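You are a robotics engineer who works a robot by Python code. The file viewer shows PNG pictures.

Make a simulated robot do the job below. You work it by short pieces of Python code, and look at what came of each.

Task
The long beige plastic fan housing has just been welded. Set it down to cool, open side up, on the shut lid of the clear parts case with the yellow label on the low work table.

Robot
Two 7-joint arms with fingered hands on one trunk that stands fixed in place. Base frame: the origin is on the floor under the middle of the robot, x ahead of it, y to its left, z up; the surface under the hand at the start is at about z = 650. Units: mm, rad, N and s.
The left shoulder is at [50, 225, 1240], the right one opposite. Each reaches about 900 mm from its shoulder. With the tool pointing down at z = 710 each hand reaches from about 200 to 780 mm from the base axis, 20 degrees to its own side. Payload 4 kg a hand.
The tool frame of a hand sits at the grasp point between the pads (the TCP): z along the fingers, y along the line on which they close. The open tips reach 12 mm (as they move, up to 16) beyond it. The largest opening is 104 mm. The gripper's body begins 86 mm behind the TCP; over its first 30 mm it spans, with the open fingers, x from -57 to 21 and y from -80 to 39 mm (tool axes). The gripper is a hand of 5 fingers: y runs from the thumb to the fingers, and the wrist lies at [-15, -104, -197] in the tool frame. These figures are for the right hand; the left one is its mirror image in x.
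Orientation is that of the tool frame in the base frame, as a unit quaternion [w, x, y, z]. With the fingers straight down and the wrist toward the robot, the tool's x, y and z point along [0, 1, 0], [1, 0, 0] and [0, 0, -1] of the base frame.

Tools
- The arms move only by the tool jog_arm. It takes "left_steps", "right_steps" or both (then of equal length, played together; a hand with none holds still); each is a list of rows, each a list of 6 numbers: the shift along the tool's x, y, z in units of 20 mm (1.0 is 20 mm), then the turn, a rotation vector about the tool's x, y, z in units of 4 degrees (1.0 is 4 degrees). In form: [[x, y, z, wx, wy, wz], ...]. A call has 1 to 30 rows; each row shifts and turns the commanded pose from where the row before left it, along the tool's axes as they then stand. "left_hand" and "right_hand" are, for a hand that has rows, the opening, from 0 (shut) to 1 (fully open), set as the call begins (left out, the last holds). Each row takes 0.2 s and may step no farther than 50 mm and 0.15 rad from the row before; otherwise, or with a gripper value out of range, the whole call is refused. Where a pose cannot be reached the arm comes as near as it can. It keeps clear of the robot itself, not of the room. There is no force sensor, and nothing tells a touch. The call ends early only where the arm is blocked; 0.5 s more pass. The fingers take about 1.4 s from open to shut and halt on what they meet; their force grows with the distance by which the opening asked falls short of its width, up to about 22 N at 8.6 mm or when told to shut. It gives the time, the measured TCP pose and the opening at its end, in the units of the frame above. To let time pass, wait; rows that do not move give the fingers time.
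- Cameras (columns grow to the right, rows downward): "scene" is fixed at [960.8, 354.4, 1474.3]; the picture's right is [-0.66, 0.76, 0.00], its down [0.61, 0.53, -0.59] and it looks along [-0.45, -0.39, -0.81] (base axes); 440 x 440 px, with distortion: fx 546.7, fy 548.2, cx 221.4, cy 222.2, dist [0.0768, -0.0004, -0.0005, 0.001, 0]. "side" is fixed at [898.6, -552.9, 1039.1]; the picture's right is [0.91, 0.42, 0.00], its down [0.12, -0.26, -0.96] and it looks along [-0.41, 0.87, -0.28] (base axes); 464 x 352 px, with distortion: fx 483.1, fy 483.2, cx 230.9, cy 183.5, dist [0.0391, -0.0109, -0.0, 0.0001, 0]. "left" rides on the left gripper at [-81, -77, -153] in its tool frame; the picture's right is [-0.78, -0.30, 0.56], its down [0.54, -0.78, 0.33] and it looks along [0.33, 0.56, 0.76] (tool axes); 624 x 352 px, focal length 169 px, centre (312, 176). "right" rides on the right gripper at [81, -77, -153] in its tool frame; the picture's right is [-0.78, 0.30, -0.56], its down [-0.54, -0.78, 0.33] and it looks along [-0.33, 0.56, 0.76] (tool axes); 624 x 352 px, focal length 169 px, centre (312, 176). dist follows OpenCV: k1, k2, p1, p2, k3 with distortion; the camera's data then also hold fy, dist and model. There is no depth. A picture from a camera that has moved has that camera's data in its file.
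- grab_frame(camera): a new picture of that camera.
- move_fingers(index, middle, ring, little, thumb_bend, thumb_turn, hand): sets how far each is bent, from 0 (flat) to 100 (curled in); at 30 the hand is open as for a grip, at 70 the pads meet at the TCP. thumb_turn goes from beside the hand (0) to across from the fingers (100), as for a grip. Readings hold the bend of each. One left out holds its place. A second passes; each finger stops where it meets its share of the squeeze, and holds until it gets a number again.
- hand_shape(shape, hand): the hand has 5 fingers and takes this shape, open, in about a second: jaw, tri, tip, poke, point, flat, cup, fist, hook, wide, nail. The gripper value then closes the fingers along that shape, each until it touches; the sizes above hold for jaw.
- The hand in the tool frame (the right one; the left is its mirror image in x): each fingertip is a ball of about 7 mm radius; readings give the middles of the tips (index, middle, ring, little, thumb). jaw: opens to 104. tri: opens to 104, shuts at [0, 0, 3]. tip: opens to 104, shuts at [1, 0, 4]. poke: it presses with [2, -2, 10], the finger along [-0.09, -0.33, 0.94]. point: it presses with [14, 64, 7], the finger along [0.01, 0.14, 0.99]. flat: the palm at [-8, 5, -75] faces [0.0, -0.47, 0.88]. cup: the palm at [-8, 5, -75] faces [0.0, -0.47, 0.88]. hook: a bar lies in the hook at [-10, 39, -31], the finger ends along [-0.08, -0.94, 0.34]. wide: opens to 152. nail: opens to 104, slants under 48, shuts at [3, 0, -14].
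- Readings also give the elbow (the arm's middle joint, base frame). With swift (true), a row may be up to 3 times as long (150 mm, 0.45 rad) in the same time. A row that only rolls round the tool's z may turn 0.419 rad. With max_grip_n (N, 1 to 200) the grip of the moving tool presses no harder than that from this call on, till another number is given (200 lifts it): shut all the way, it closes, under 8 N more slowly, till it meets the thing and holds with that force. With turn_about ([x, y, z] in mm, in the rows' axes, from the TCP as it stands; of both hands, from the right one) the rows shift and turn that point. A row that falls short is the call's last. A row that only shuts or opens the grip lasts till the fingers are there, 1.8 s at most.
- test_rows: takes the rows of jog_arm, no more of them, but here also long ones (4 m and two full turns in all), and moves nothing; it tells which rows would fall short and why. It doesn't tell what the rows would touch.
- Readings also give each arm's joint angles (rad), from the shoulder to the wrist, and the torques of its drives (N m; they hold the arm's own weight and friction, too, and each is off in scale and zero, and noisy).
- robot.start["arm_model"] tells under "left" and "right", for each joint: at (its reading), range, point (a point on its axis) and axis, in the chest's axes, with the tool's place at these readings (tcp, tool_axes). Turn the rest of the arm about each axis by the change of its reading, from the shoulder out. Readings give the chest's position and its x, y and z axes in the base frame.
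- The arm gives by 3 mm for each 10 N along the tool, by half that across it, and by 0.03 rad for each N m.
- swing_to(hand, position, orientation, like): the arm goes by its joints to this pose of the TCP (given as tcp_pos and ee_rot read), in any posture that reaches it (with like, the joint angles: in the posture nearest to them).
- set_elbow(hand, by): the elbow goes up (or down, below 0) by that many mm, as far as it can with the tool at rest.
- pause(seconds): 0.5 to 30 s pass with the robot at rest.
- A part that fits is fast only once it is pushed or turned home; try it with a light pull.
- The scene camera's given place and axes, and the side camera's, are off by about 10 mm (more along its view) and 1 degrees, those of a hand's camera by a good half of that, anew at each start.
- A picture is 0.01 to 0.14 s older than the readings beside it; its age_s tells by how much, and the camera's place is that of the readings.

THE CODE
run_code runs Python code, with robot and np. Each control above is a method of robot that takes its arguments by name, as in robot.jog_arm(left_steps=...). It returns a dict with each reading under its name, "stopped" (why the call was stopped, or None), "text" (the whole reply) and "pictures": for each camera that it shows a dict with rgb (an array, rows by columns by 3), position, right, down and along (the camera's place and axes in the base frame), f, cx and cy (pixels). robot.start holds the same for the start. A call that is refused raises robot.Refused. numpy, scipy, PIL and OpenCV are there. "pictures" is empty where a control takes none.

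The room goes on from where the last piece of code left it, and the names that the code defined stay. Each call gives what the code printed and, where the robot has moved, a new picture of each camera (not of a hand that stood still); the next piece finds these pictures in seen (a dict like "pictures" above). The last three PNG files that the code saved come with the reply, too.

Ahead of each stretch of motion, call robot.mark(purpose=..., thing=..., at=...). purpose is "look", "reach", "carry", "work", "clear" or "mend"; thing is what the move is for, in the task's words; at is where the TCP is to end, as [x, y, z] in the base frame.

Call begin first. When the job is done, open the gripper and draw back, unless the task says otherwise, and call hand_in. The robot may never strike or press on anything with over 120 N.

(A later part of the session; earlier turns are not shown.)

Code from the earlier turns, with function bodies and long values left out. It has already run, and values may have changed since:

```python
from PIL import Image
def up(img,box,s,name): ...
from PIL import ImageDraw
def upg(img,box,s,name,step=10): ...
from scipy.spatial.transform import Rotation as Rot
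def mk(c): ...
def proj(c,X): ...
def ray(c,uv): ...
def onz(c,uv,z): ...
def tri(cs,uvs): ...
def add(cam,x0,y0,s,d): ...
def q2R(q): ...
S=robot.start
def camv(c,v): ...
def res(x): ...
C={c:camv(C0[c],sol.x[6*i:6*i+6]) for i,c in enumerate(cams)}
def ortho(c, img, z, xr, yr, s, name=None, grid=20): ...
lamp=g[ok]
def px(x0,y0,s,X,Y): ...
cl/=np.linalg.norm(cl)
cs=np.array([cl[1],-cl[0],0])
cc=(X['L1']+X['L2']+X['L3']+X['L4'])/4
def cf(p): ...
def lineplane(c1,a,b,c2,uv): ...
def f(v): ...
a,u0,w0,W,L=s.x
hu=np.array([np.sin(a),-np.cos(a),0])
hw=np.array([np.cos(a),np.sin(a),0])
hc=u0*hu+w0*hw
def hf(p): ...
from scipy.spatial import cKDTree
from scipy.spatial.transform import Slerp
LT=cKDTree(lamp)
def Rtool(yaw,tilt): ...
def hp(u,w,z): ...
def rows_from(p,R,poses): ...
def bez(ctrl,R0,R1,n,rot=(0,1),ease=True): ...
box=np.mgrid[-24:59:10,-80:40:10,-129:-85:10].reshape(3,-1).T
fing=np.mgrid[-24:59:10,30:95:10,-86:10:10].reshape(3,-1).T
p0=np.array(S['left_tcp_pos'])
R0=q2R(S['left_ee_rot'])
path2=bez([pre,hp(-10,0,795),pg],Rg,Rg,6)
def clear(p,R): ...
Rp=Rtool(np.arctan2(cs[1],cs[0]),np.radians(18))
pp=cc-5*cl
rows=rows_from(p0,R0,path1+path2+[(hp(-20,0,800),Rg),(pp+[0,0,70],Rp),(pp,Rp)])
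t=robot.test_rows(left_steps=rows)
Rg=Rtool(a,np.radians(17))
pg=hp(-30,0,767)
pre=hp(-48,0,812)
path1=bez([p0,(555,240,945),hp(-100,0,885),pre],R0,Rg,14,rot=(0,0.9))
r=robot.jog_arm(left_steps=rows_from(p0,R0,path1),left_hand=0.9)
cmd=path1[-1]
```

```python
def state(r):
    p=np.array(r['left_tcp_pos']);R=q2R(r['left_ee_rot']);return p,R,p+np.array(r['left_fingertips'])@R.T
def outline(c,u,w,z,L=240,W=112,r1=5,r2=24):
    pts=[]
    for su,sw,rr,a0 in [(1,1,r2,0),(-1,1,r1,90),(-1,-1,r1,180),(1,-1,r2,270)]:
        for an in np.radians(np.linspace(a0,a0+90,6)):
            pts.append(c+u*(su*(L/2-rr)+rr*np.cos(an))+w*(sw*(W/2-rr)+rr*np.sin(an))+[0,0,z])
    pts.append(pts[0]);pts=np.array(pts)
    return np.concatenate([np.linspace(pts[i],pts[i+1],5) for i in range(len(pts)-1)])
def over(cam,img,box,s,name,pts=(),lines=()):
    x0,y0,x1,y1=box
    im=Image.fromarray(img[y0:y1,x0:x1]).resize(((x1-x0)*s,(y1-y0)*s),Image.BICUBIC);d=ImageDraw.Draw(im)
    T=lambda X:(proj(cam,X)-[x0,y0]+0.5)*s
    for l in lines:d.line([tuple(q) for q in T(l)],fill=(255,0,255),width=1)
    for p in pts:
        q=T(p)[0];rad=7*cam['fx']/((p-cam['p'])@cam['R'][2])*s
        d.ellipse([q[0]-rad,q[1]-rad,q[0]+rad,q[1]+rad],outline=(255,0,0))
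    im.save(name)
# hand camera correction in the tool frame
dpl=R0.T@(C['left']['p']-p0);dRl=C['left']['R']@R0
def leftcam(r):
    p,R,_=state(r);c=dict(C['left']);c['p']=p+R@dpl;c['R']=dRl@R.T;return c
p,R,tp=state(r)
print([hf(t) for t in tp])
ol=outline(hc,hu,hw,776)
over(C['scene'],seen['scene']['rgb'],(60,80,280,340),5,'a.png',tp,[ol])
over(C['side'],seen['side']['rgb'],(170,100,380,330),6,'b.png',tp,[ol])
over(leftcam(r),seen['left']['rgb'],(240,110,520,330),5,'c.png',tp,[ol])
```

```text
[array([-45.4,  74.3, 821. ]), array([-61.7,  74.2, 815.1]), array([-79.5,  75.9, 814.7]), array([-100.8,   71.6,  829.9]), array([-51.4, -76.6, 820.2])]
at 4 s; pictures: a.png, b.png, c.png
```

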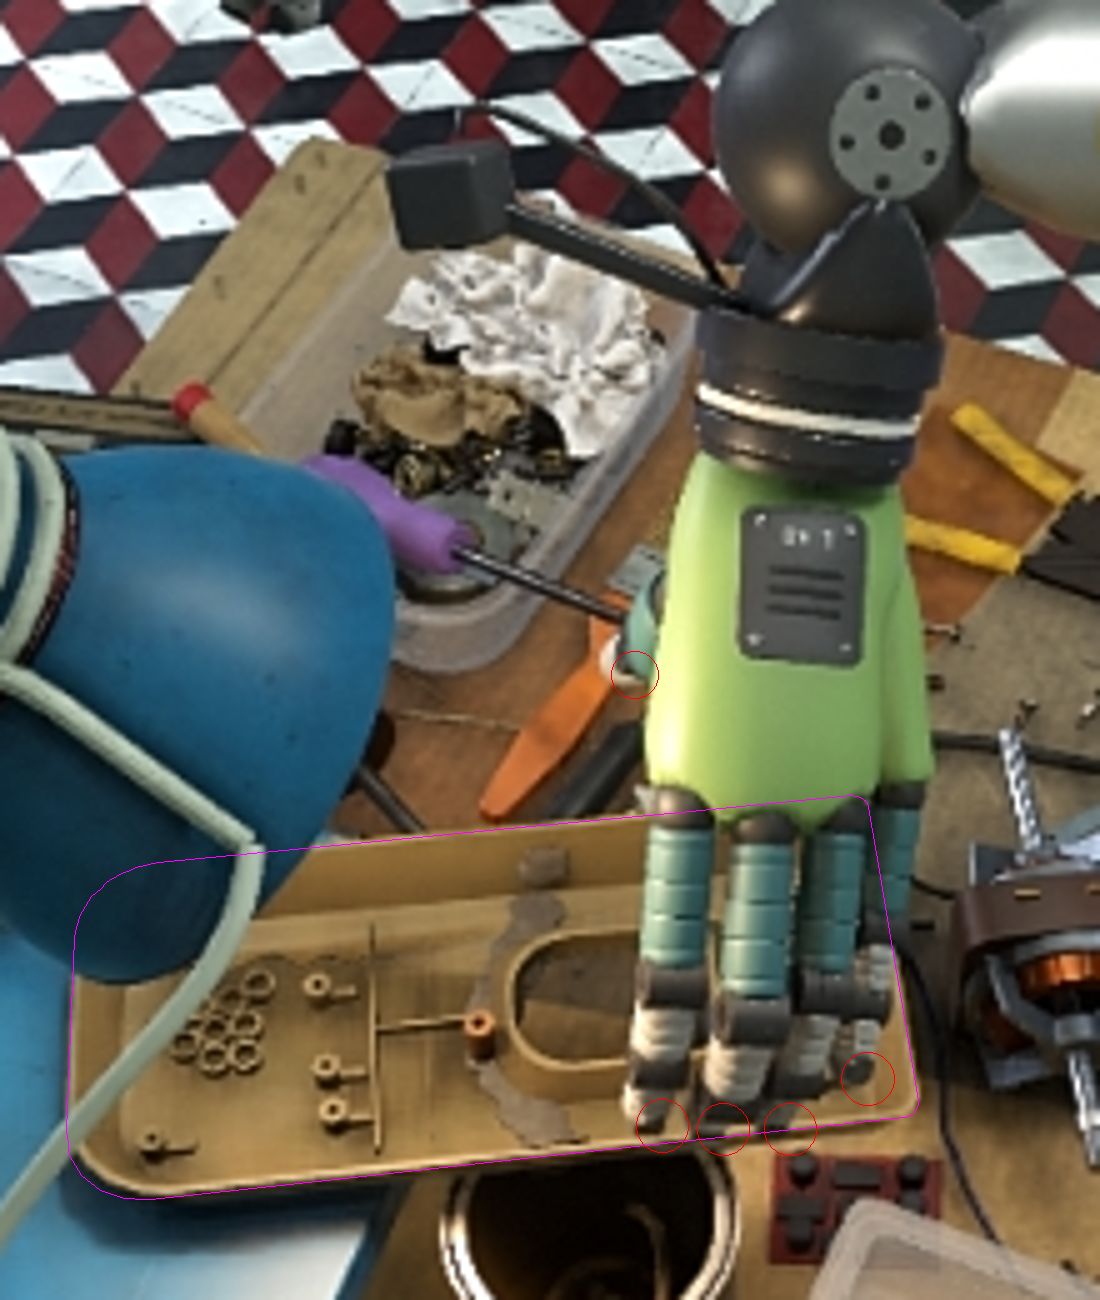

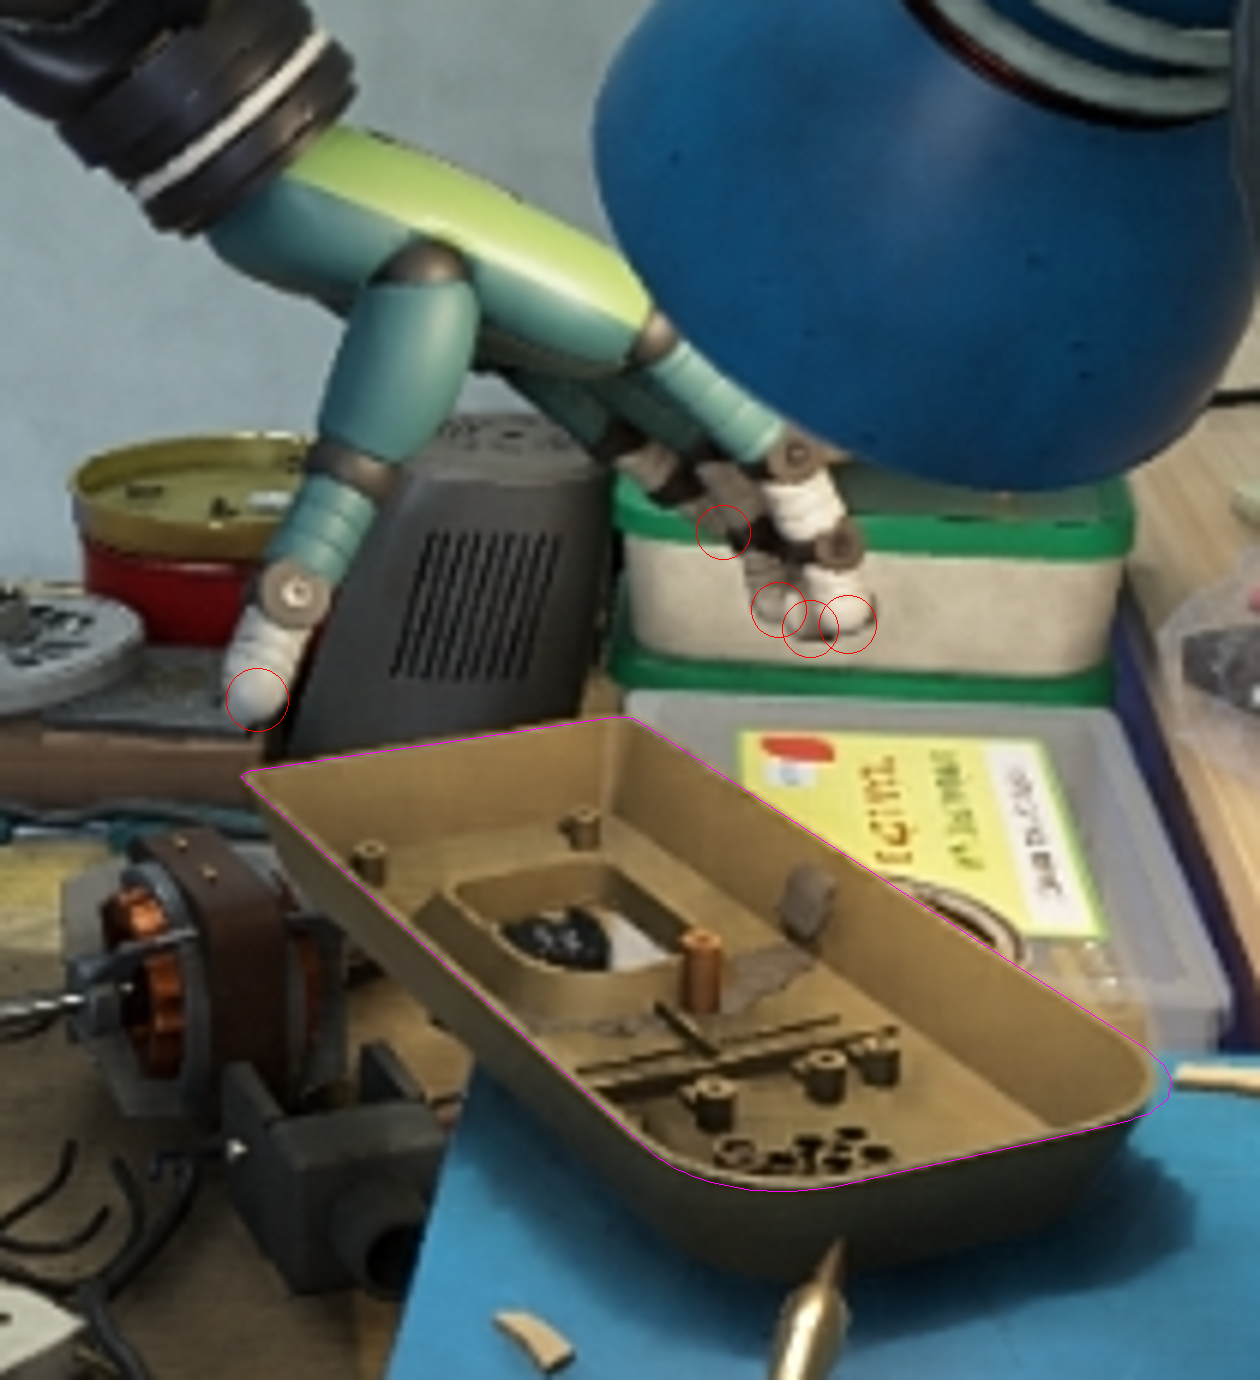

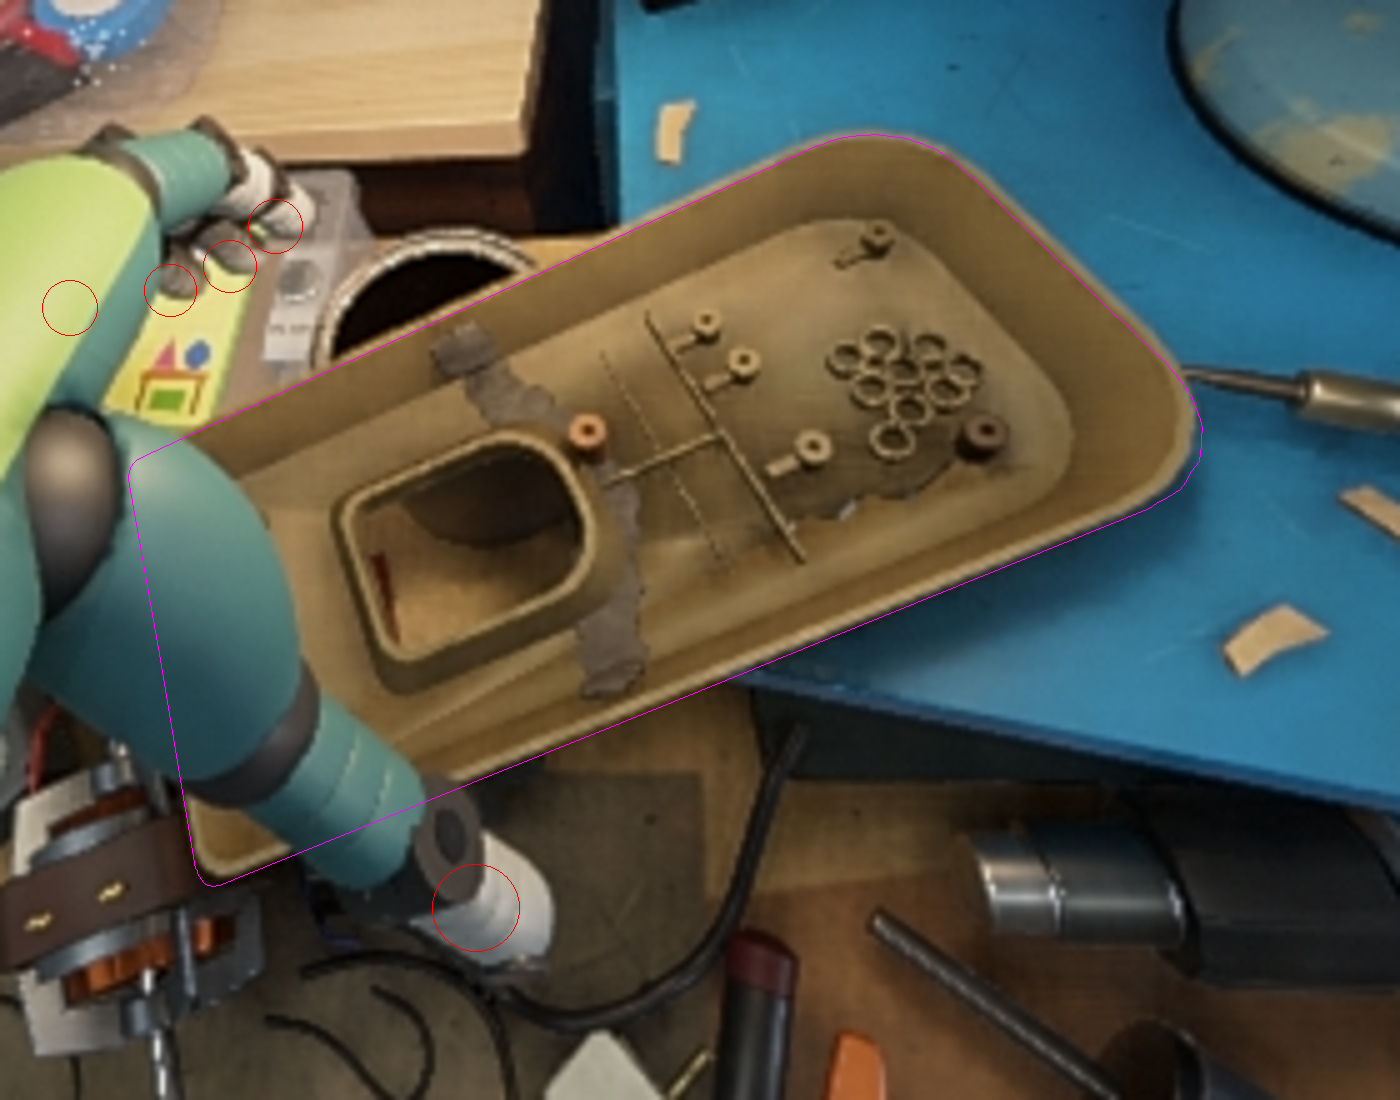

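```python
Rg2=Rg@Rot.from_rotvec([np.radians(-2),0,0]).as_matrix()
print('thumb dir z (neg = lower):',(Rg2@[0,-63,0])[2])
assert (Rg2@[0,-63,0])[2]<0
pg=hp(-32,-1,763)
print(clear(pg,Rg2))
path2=bez([cmd[0],hp(-38,-0.5,790),pg],cmd[1],Rg2,6)
robot.mark(purpose='reach',thing='long beige plastic fan housing',at=pg.round().tolist())
r=robot.jog_arm(left_steps=rows_from(*cmd,path2));cmd=path2[-1]
p,R,tp=state(r);print(r['stopped'],hf(p),[hf(t) for t in tp],r['left_joint torques'])
if r['stopped'] is None and np.linalg.norm(p-pg)<4:
    r=robot.jog_arm(left_steps=[[0]*6],left_hand=0.0,max_grip_n=16)
    p,R,tp=state(r);print(r['text']);print(hf(p),[hf(t) for t in tp])
```

```text
thumb dir z (neg = lower): -2.102596944671031
{'cam': 62, 'body': 98, 'fing': 114, 'wrist': 154}
None [-32.4  -2.1 763.3] [array([-29.1,  72.4, 775.5]), array([-45.3,  72.4, 769.6]), array([-63.2,  74. , 769.3]), array([-84.4,  68.9, 784.4]), array([-33.9, -78.4, 768.8])] [19.22, -4.14, 2.8, 6.02, -0.86, 0.35, 0.04]
clock: 7.3
left_tcp_pos: [677.9, 40.6, 763.6]
left_ee_rot: [0.142, 0.349, 0.926, -0.036]
left_opening: 109.9
left_shape: wide
left_bend: [28.0, 34.0, 32.0, 22.0, 11.0, 97.0]
left_fingertips: [[-6.3, 62.8, 1.0], [10.4, 54.6, 4.3], [27.0, 57.3, 0.4], [42.9, 63.7, -24.2], [-0.4, -64.9, -2.3]]
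left_joint angles: [0.707, -0.031, -0.822, 0.953, -0.225, -1.255, 1.756]
left_joint torques: [18.79, -4.16, 2.44, 5.5, -0.88, 0.38, 0.07]
left_elbow: [285.8, 196.9, 984.1]
right_tcp_pos: [540.1, -154.6, 979.6]
right_ee_rot: [0.0, 0.632, 0.775, -0.001]
right_opening: 103.5
right_shape: jaw
right_bend: [30.0, 30.0, 30.0, 30.0, 30.0, 97.0]
right_fingertips: [[5.5, 57.2, 2.8], [-10.6, 59.3, 3.9], [-27.4, 58.9, 0.1], [-43.0, 56.8, -19.1], [0.1, -58.7, 2.0]]
right_joint angles: [0.606, 0.492, -0.511, 2.016, 0.511, -1.646, 0.49]
right_joint torques: [14.41, 2.8, 5.01, 4.58, -0.36, 0.82, 0.19]
right_elbow: [242.2, -383.3, 994.2]
left joints allow a turn about the tool's z of: [1.571, -0.698]
chest position: [-0.4, -1.1, 1240.3]
chest axes: [[1.0, 0.0, 0.0], [0.0, 1.0, 0.0], [0.0, 0.0, 1.0]]
[-32.5  -2.  763.6] [array([-26.4,  60.7, 766.5]), array([-41.4,  52.7, 758.3]), array([-58.4,  55.4, 757.3]), array([-80.8,  61.1, 776.5]), array([-32.5, -67. , 763.8])]
at 7 s; pictures: scene, left, side
```

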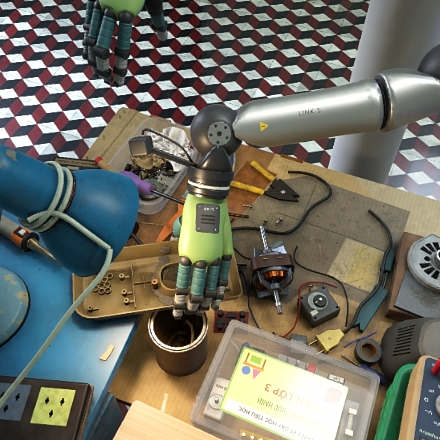

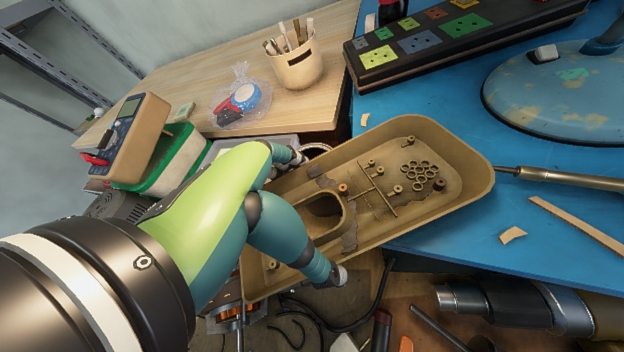

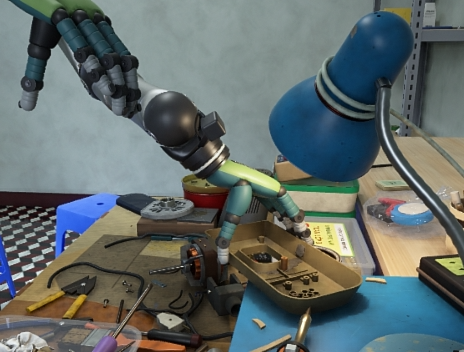

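```python
rg=r;seen_g=dict(seen)
over(C['scene'],seen['scene']['rgb'],(60,200,260,350),6,'a.png',tp,[ol])
over(C['side'],seen['side']['rgb'],(190,160,380,330),7,'b.png',tp,[ol])
over(leftcam(r),seen['left']['rgb'],(230,100,520,320),5,'c.png',tp,[ol])
```

```text
at 7 s; pictures: a.png, b.png, c.png
```

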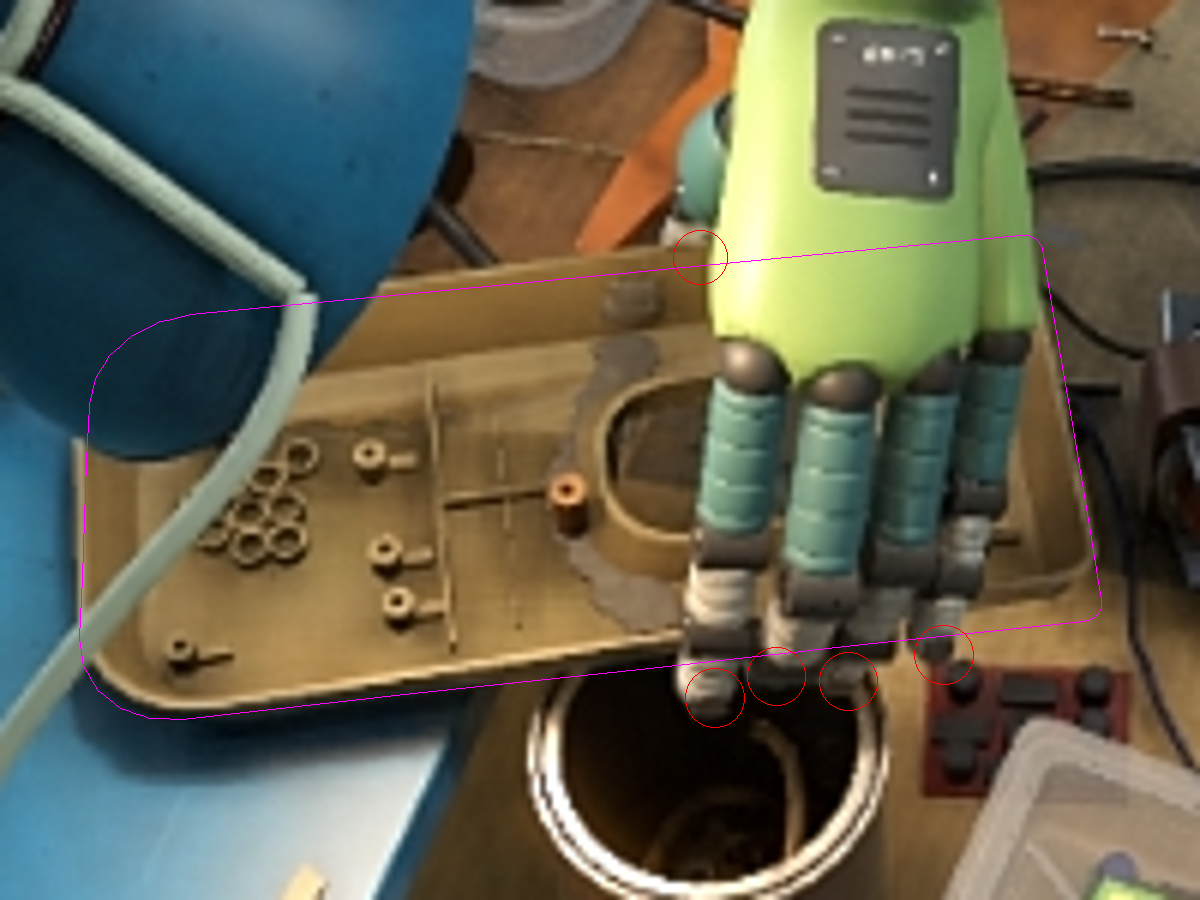

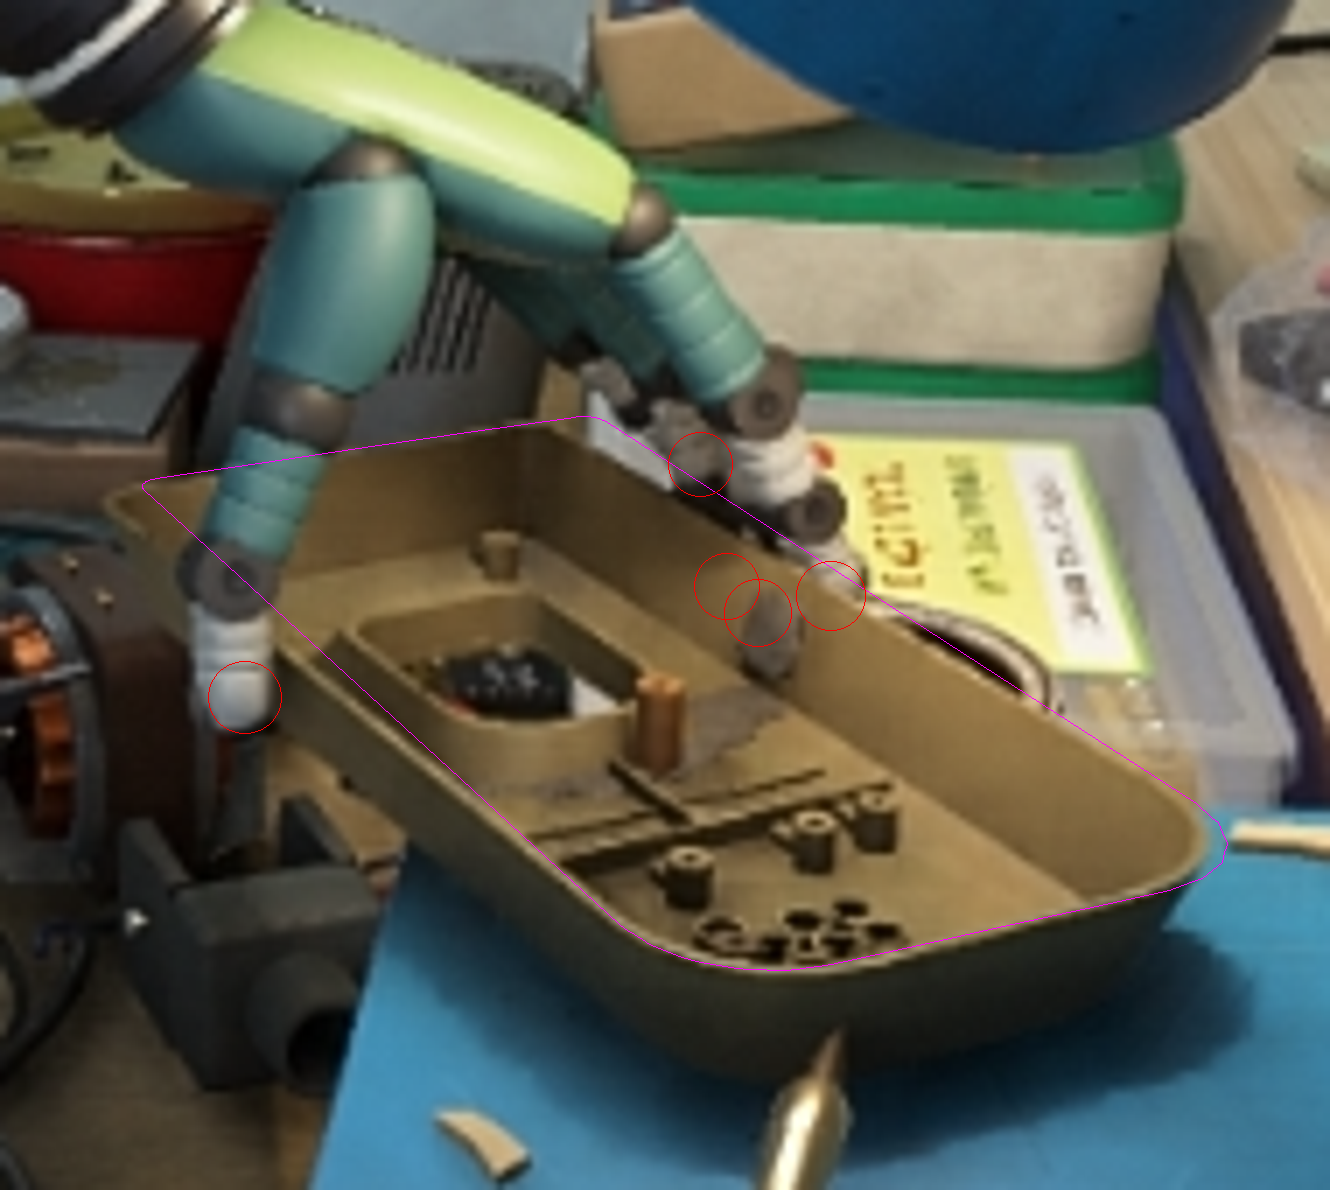

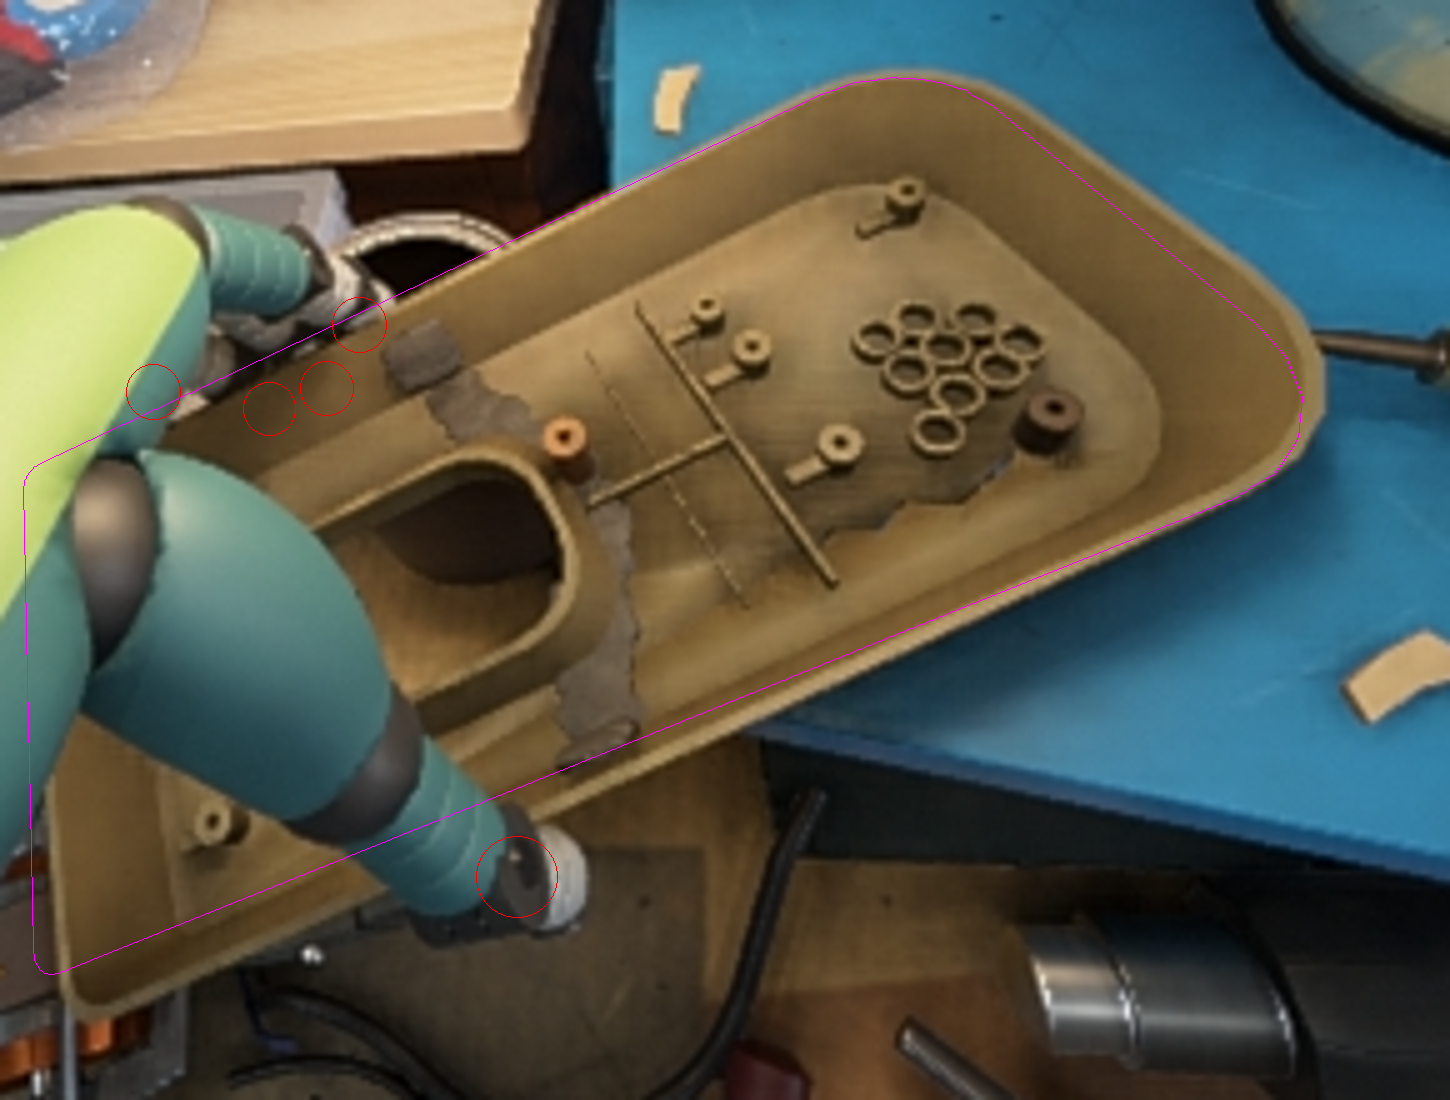

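```python
lift=hp(-52,2,800)
path3=bez([cmd[0],hp(-35,-1,785),lift],cmd[1],cmd[1],7)
print([clear(*q)['cam'] for q in path3])
robot.mark(purpose='carry',thing='long beige plastic fan housing',at=[690,283,726])
r=robot.jog_arm(left_steps=rows_from(*cmd,path3));cmd=path3[-1]
p,R,tp=state(r);print(r['stopped'],r['left_opening'],r['left_fingertips'],hf(p),r['left_joint torques'])
over(C['scene'],seen['scene']['rgb'],(60,190,300,360),5,'a.png',tp,[])
over(C['side'],seen['side']['rgb'],(170,150,380,330),6,'b.png',tp,[])
over(leftcam(r),seen['left']['rgb'],(230,100,520,320),5,'c.png',tp,[])
```

```text
[62, 60, 59, 60, 63, 66, 67]
None 98.2 [[-6.7, 63.9, -0.2], [11.3, 57.1, 3.8], [26.9, 56.7, -0.9], [42.9, 61.1, -22.1], [-0.6, -60.6, 0.6]] [-52.8   0.7 798. ] [18.79, -3.26, 3.26, 6.16, -0.95, 0.54, 0.08]
at 9 s; pictures: scene, left, side, a.png, b.png, c.png
```

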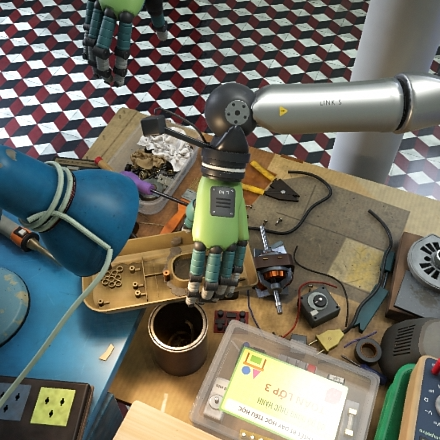

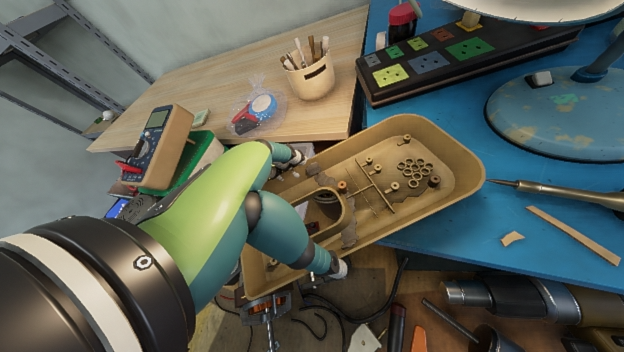

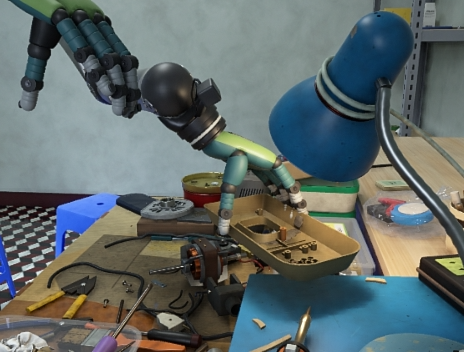

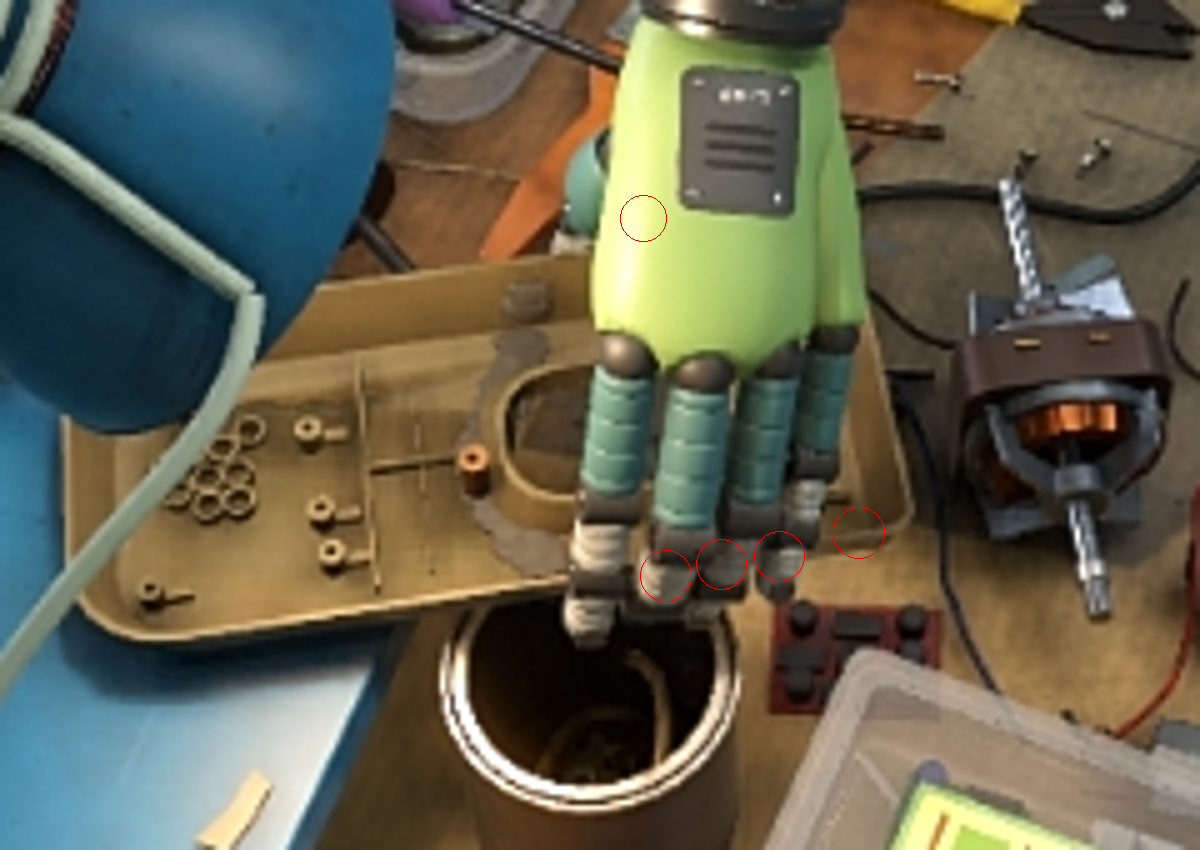

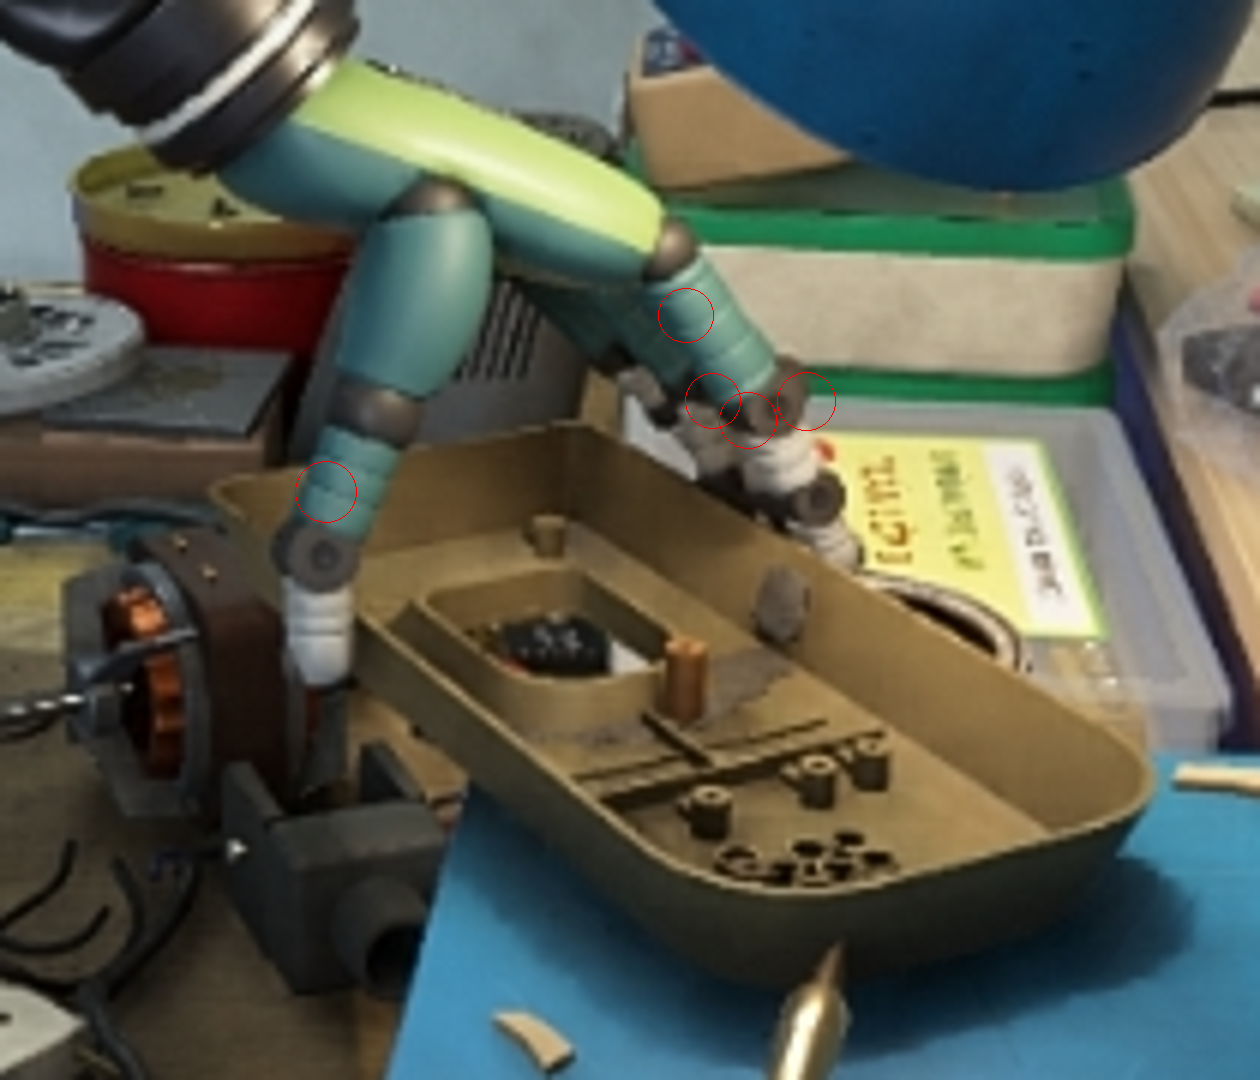

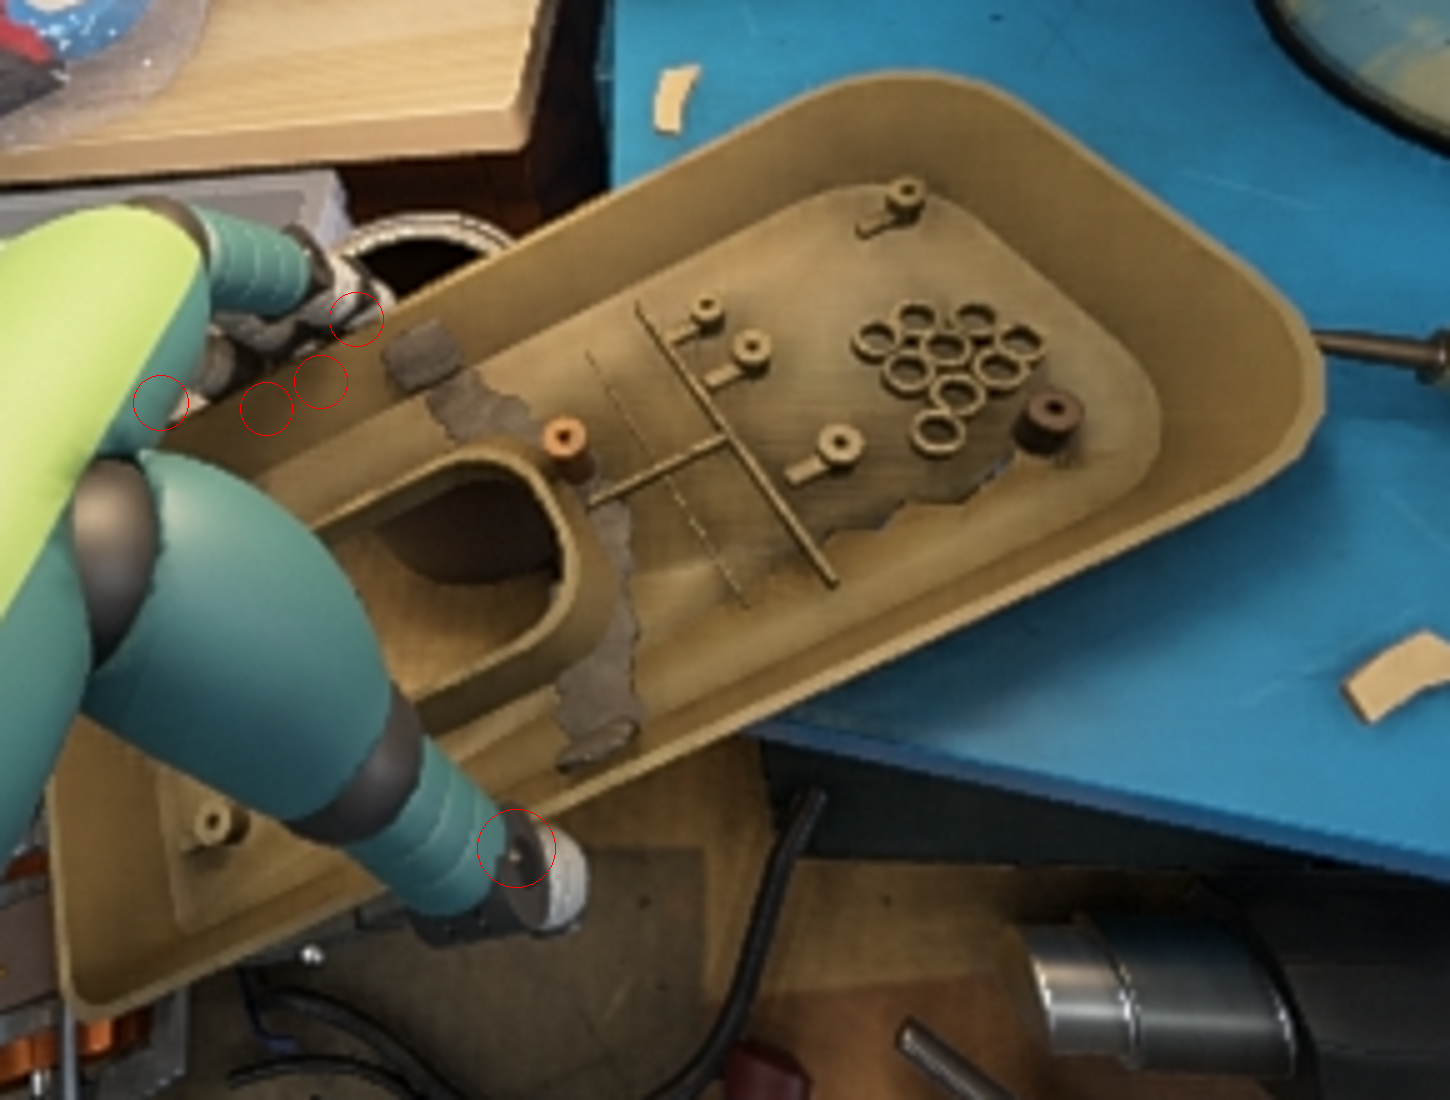

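```python
rl=r;seen_l=dict(seen)
over(C['scene'],seen['scene']['rgb'],(60,190,300,360),5,'a.png',tp,[])
over(C['side'],seen['side']['rgb'],(170,150,380,330),6,'b.png',tp,[])
over(leftcam(r),seen['left']['rgb'],(230,100,520,320),5,'c.png',tp,[])
print(r['text'])
```

```text
clock: 9.2
left_tcp_pos: [664.4, 56.0, 798.0]
left_ee_rot: [0.142, 0.348, 0.926, -0.036]
left_opening: 98.2
left_shape: wide
left_bend: [28.0, 31.0, 32.0, 28.0, 36.0, 97.0]
left_fingertips: [[-6.7, 63.9, -0.2], [11.3, 57.1, 3.8], [26.9, 56.7, -0.9], [42.9, 61.1, -22.1], [-0.6, -60.6, 0.6]]
left_joint angles: [0.67, 0.038, -0.794, 1.166, -0.202, -1.382, 1.689]
left_joint torques: [18.79, -3.26, 3.26, 6.16, -0.95, 0.54, 0.08]
left_elbow: [281.5, 225.8, 973.1]
right_tcp_pos: [540.0, -154.6, 979.6]
right_ee_rot: [0.0, 0.632, 0.775, -0.001]
right_opening: 103.5
right_shape: jaw
right_bend: [30.0, 30.0, 30.0, 30.0, 30.0, 97.0]
right_fingertips: [[5.5, 57.2, 2.8], [-10.6, 59.3, 3.9], [-27.4, 58.9, 0.1], [-43.0, 56.8, -19.1], [0.1, -58.7, 2.0]]
right_joint angles: [0.606, 0.492, -0.511, 2.016, 0.511, -1.646, 0.49]
right_joint torques: [14.39, 3.08, 5.07, 4.72, -0.37, 0.75, 0.14]
right_elbow: [242.2, -383.3, 994.2]
left joints allow a turn about the tool's z of: [1.571, -1.047]
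chest position: [-0.4, -1.1, 1240.3]
chest axes: [[1.0, 0.0, 0.0], [0.0, 1.0, 0.0], [0.0, 0.0, 1.0]]
at 9 s; pictures: a.png, b.png, c.png
```

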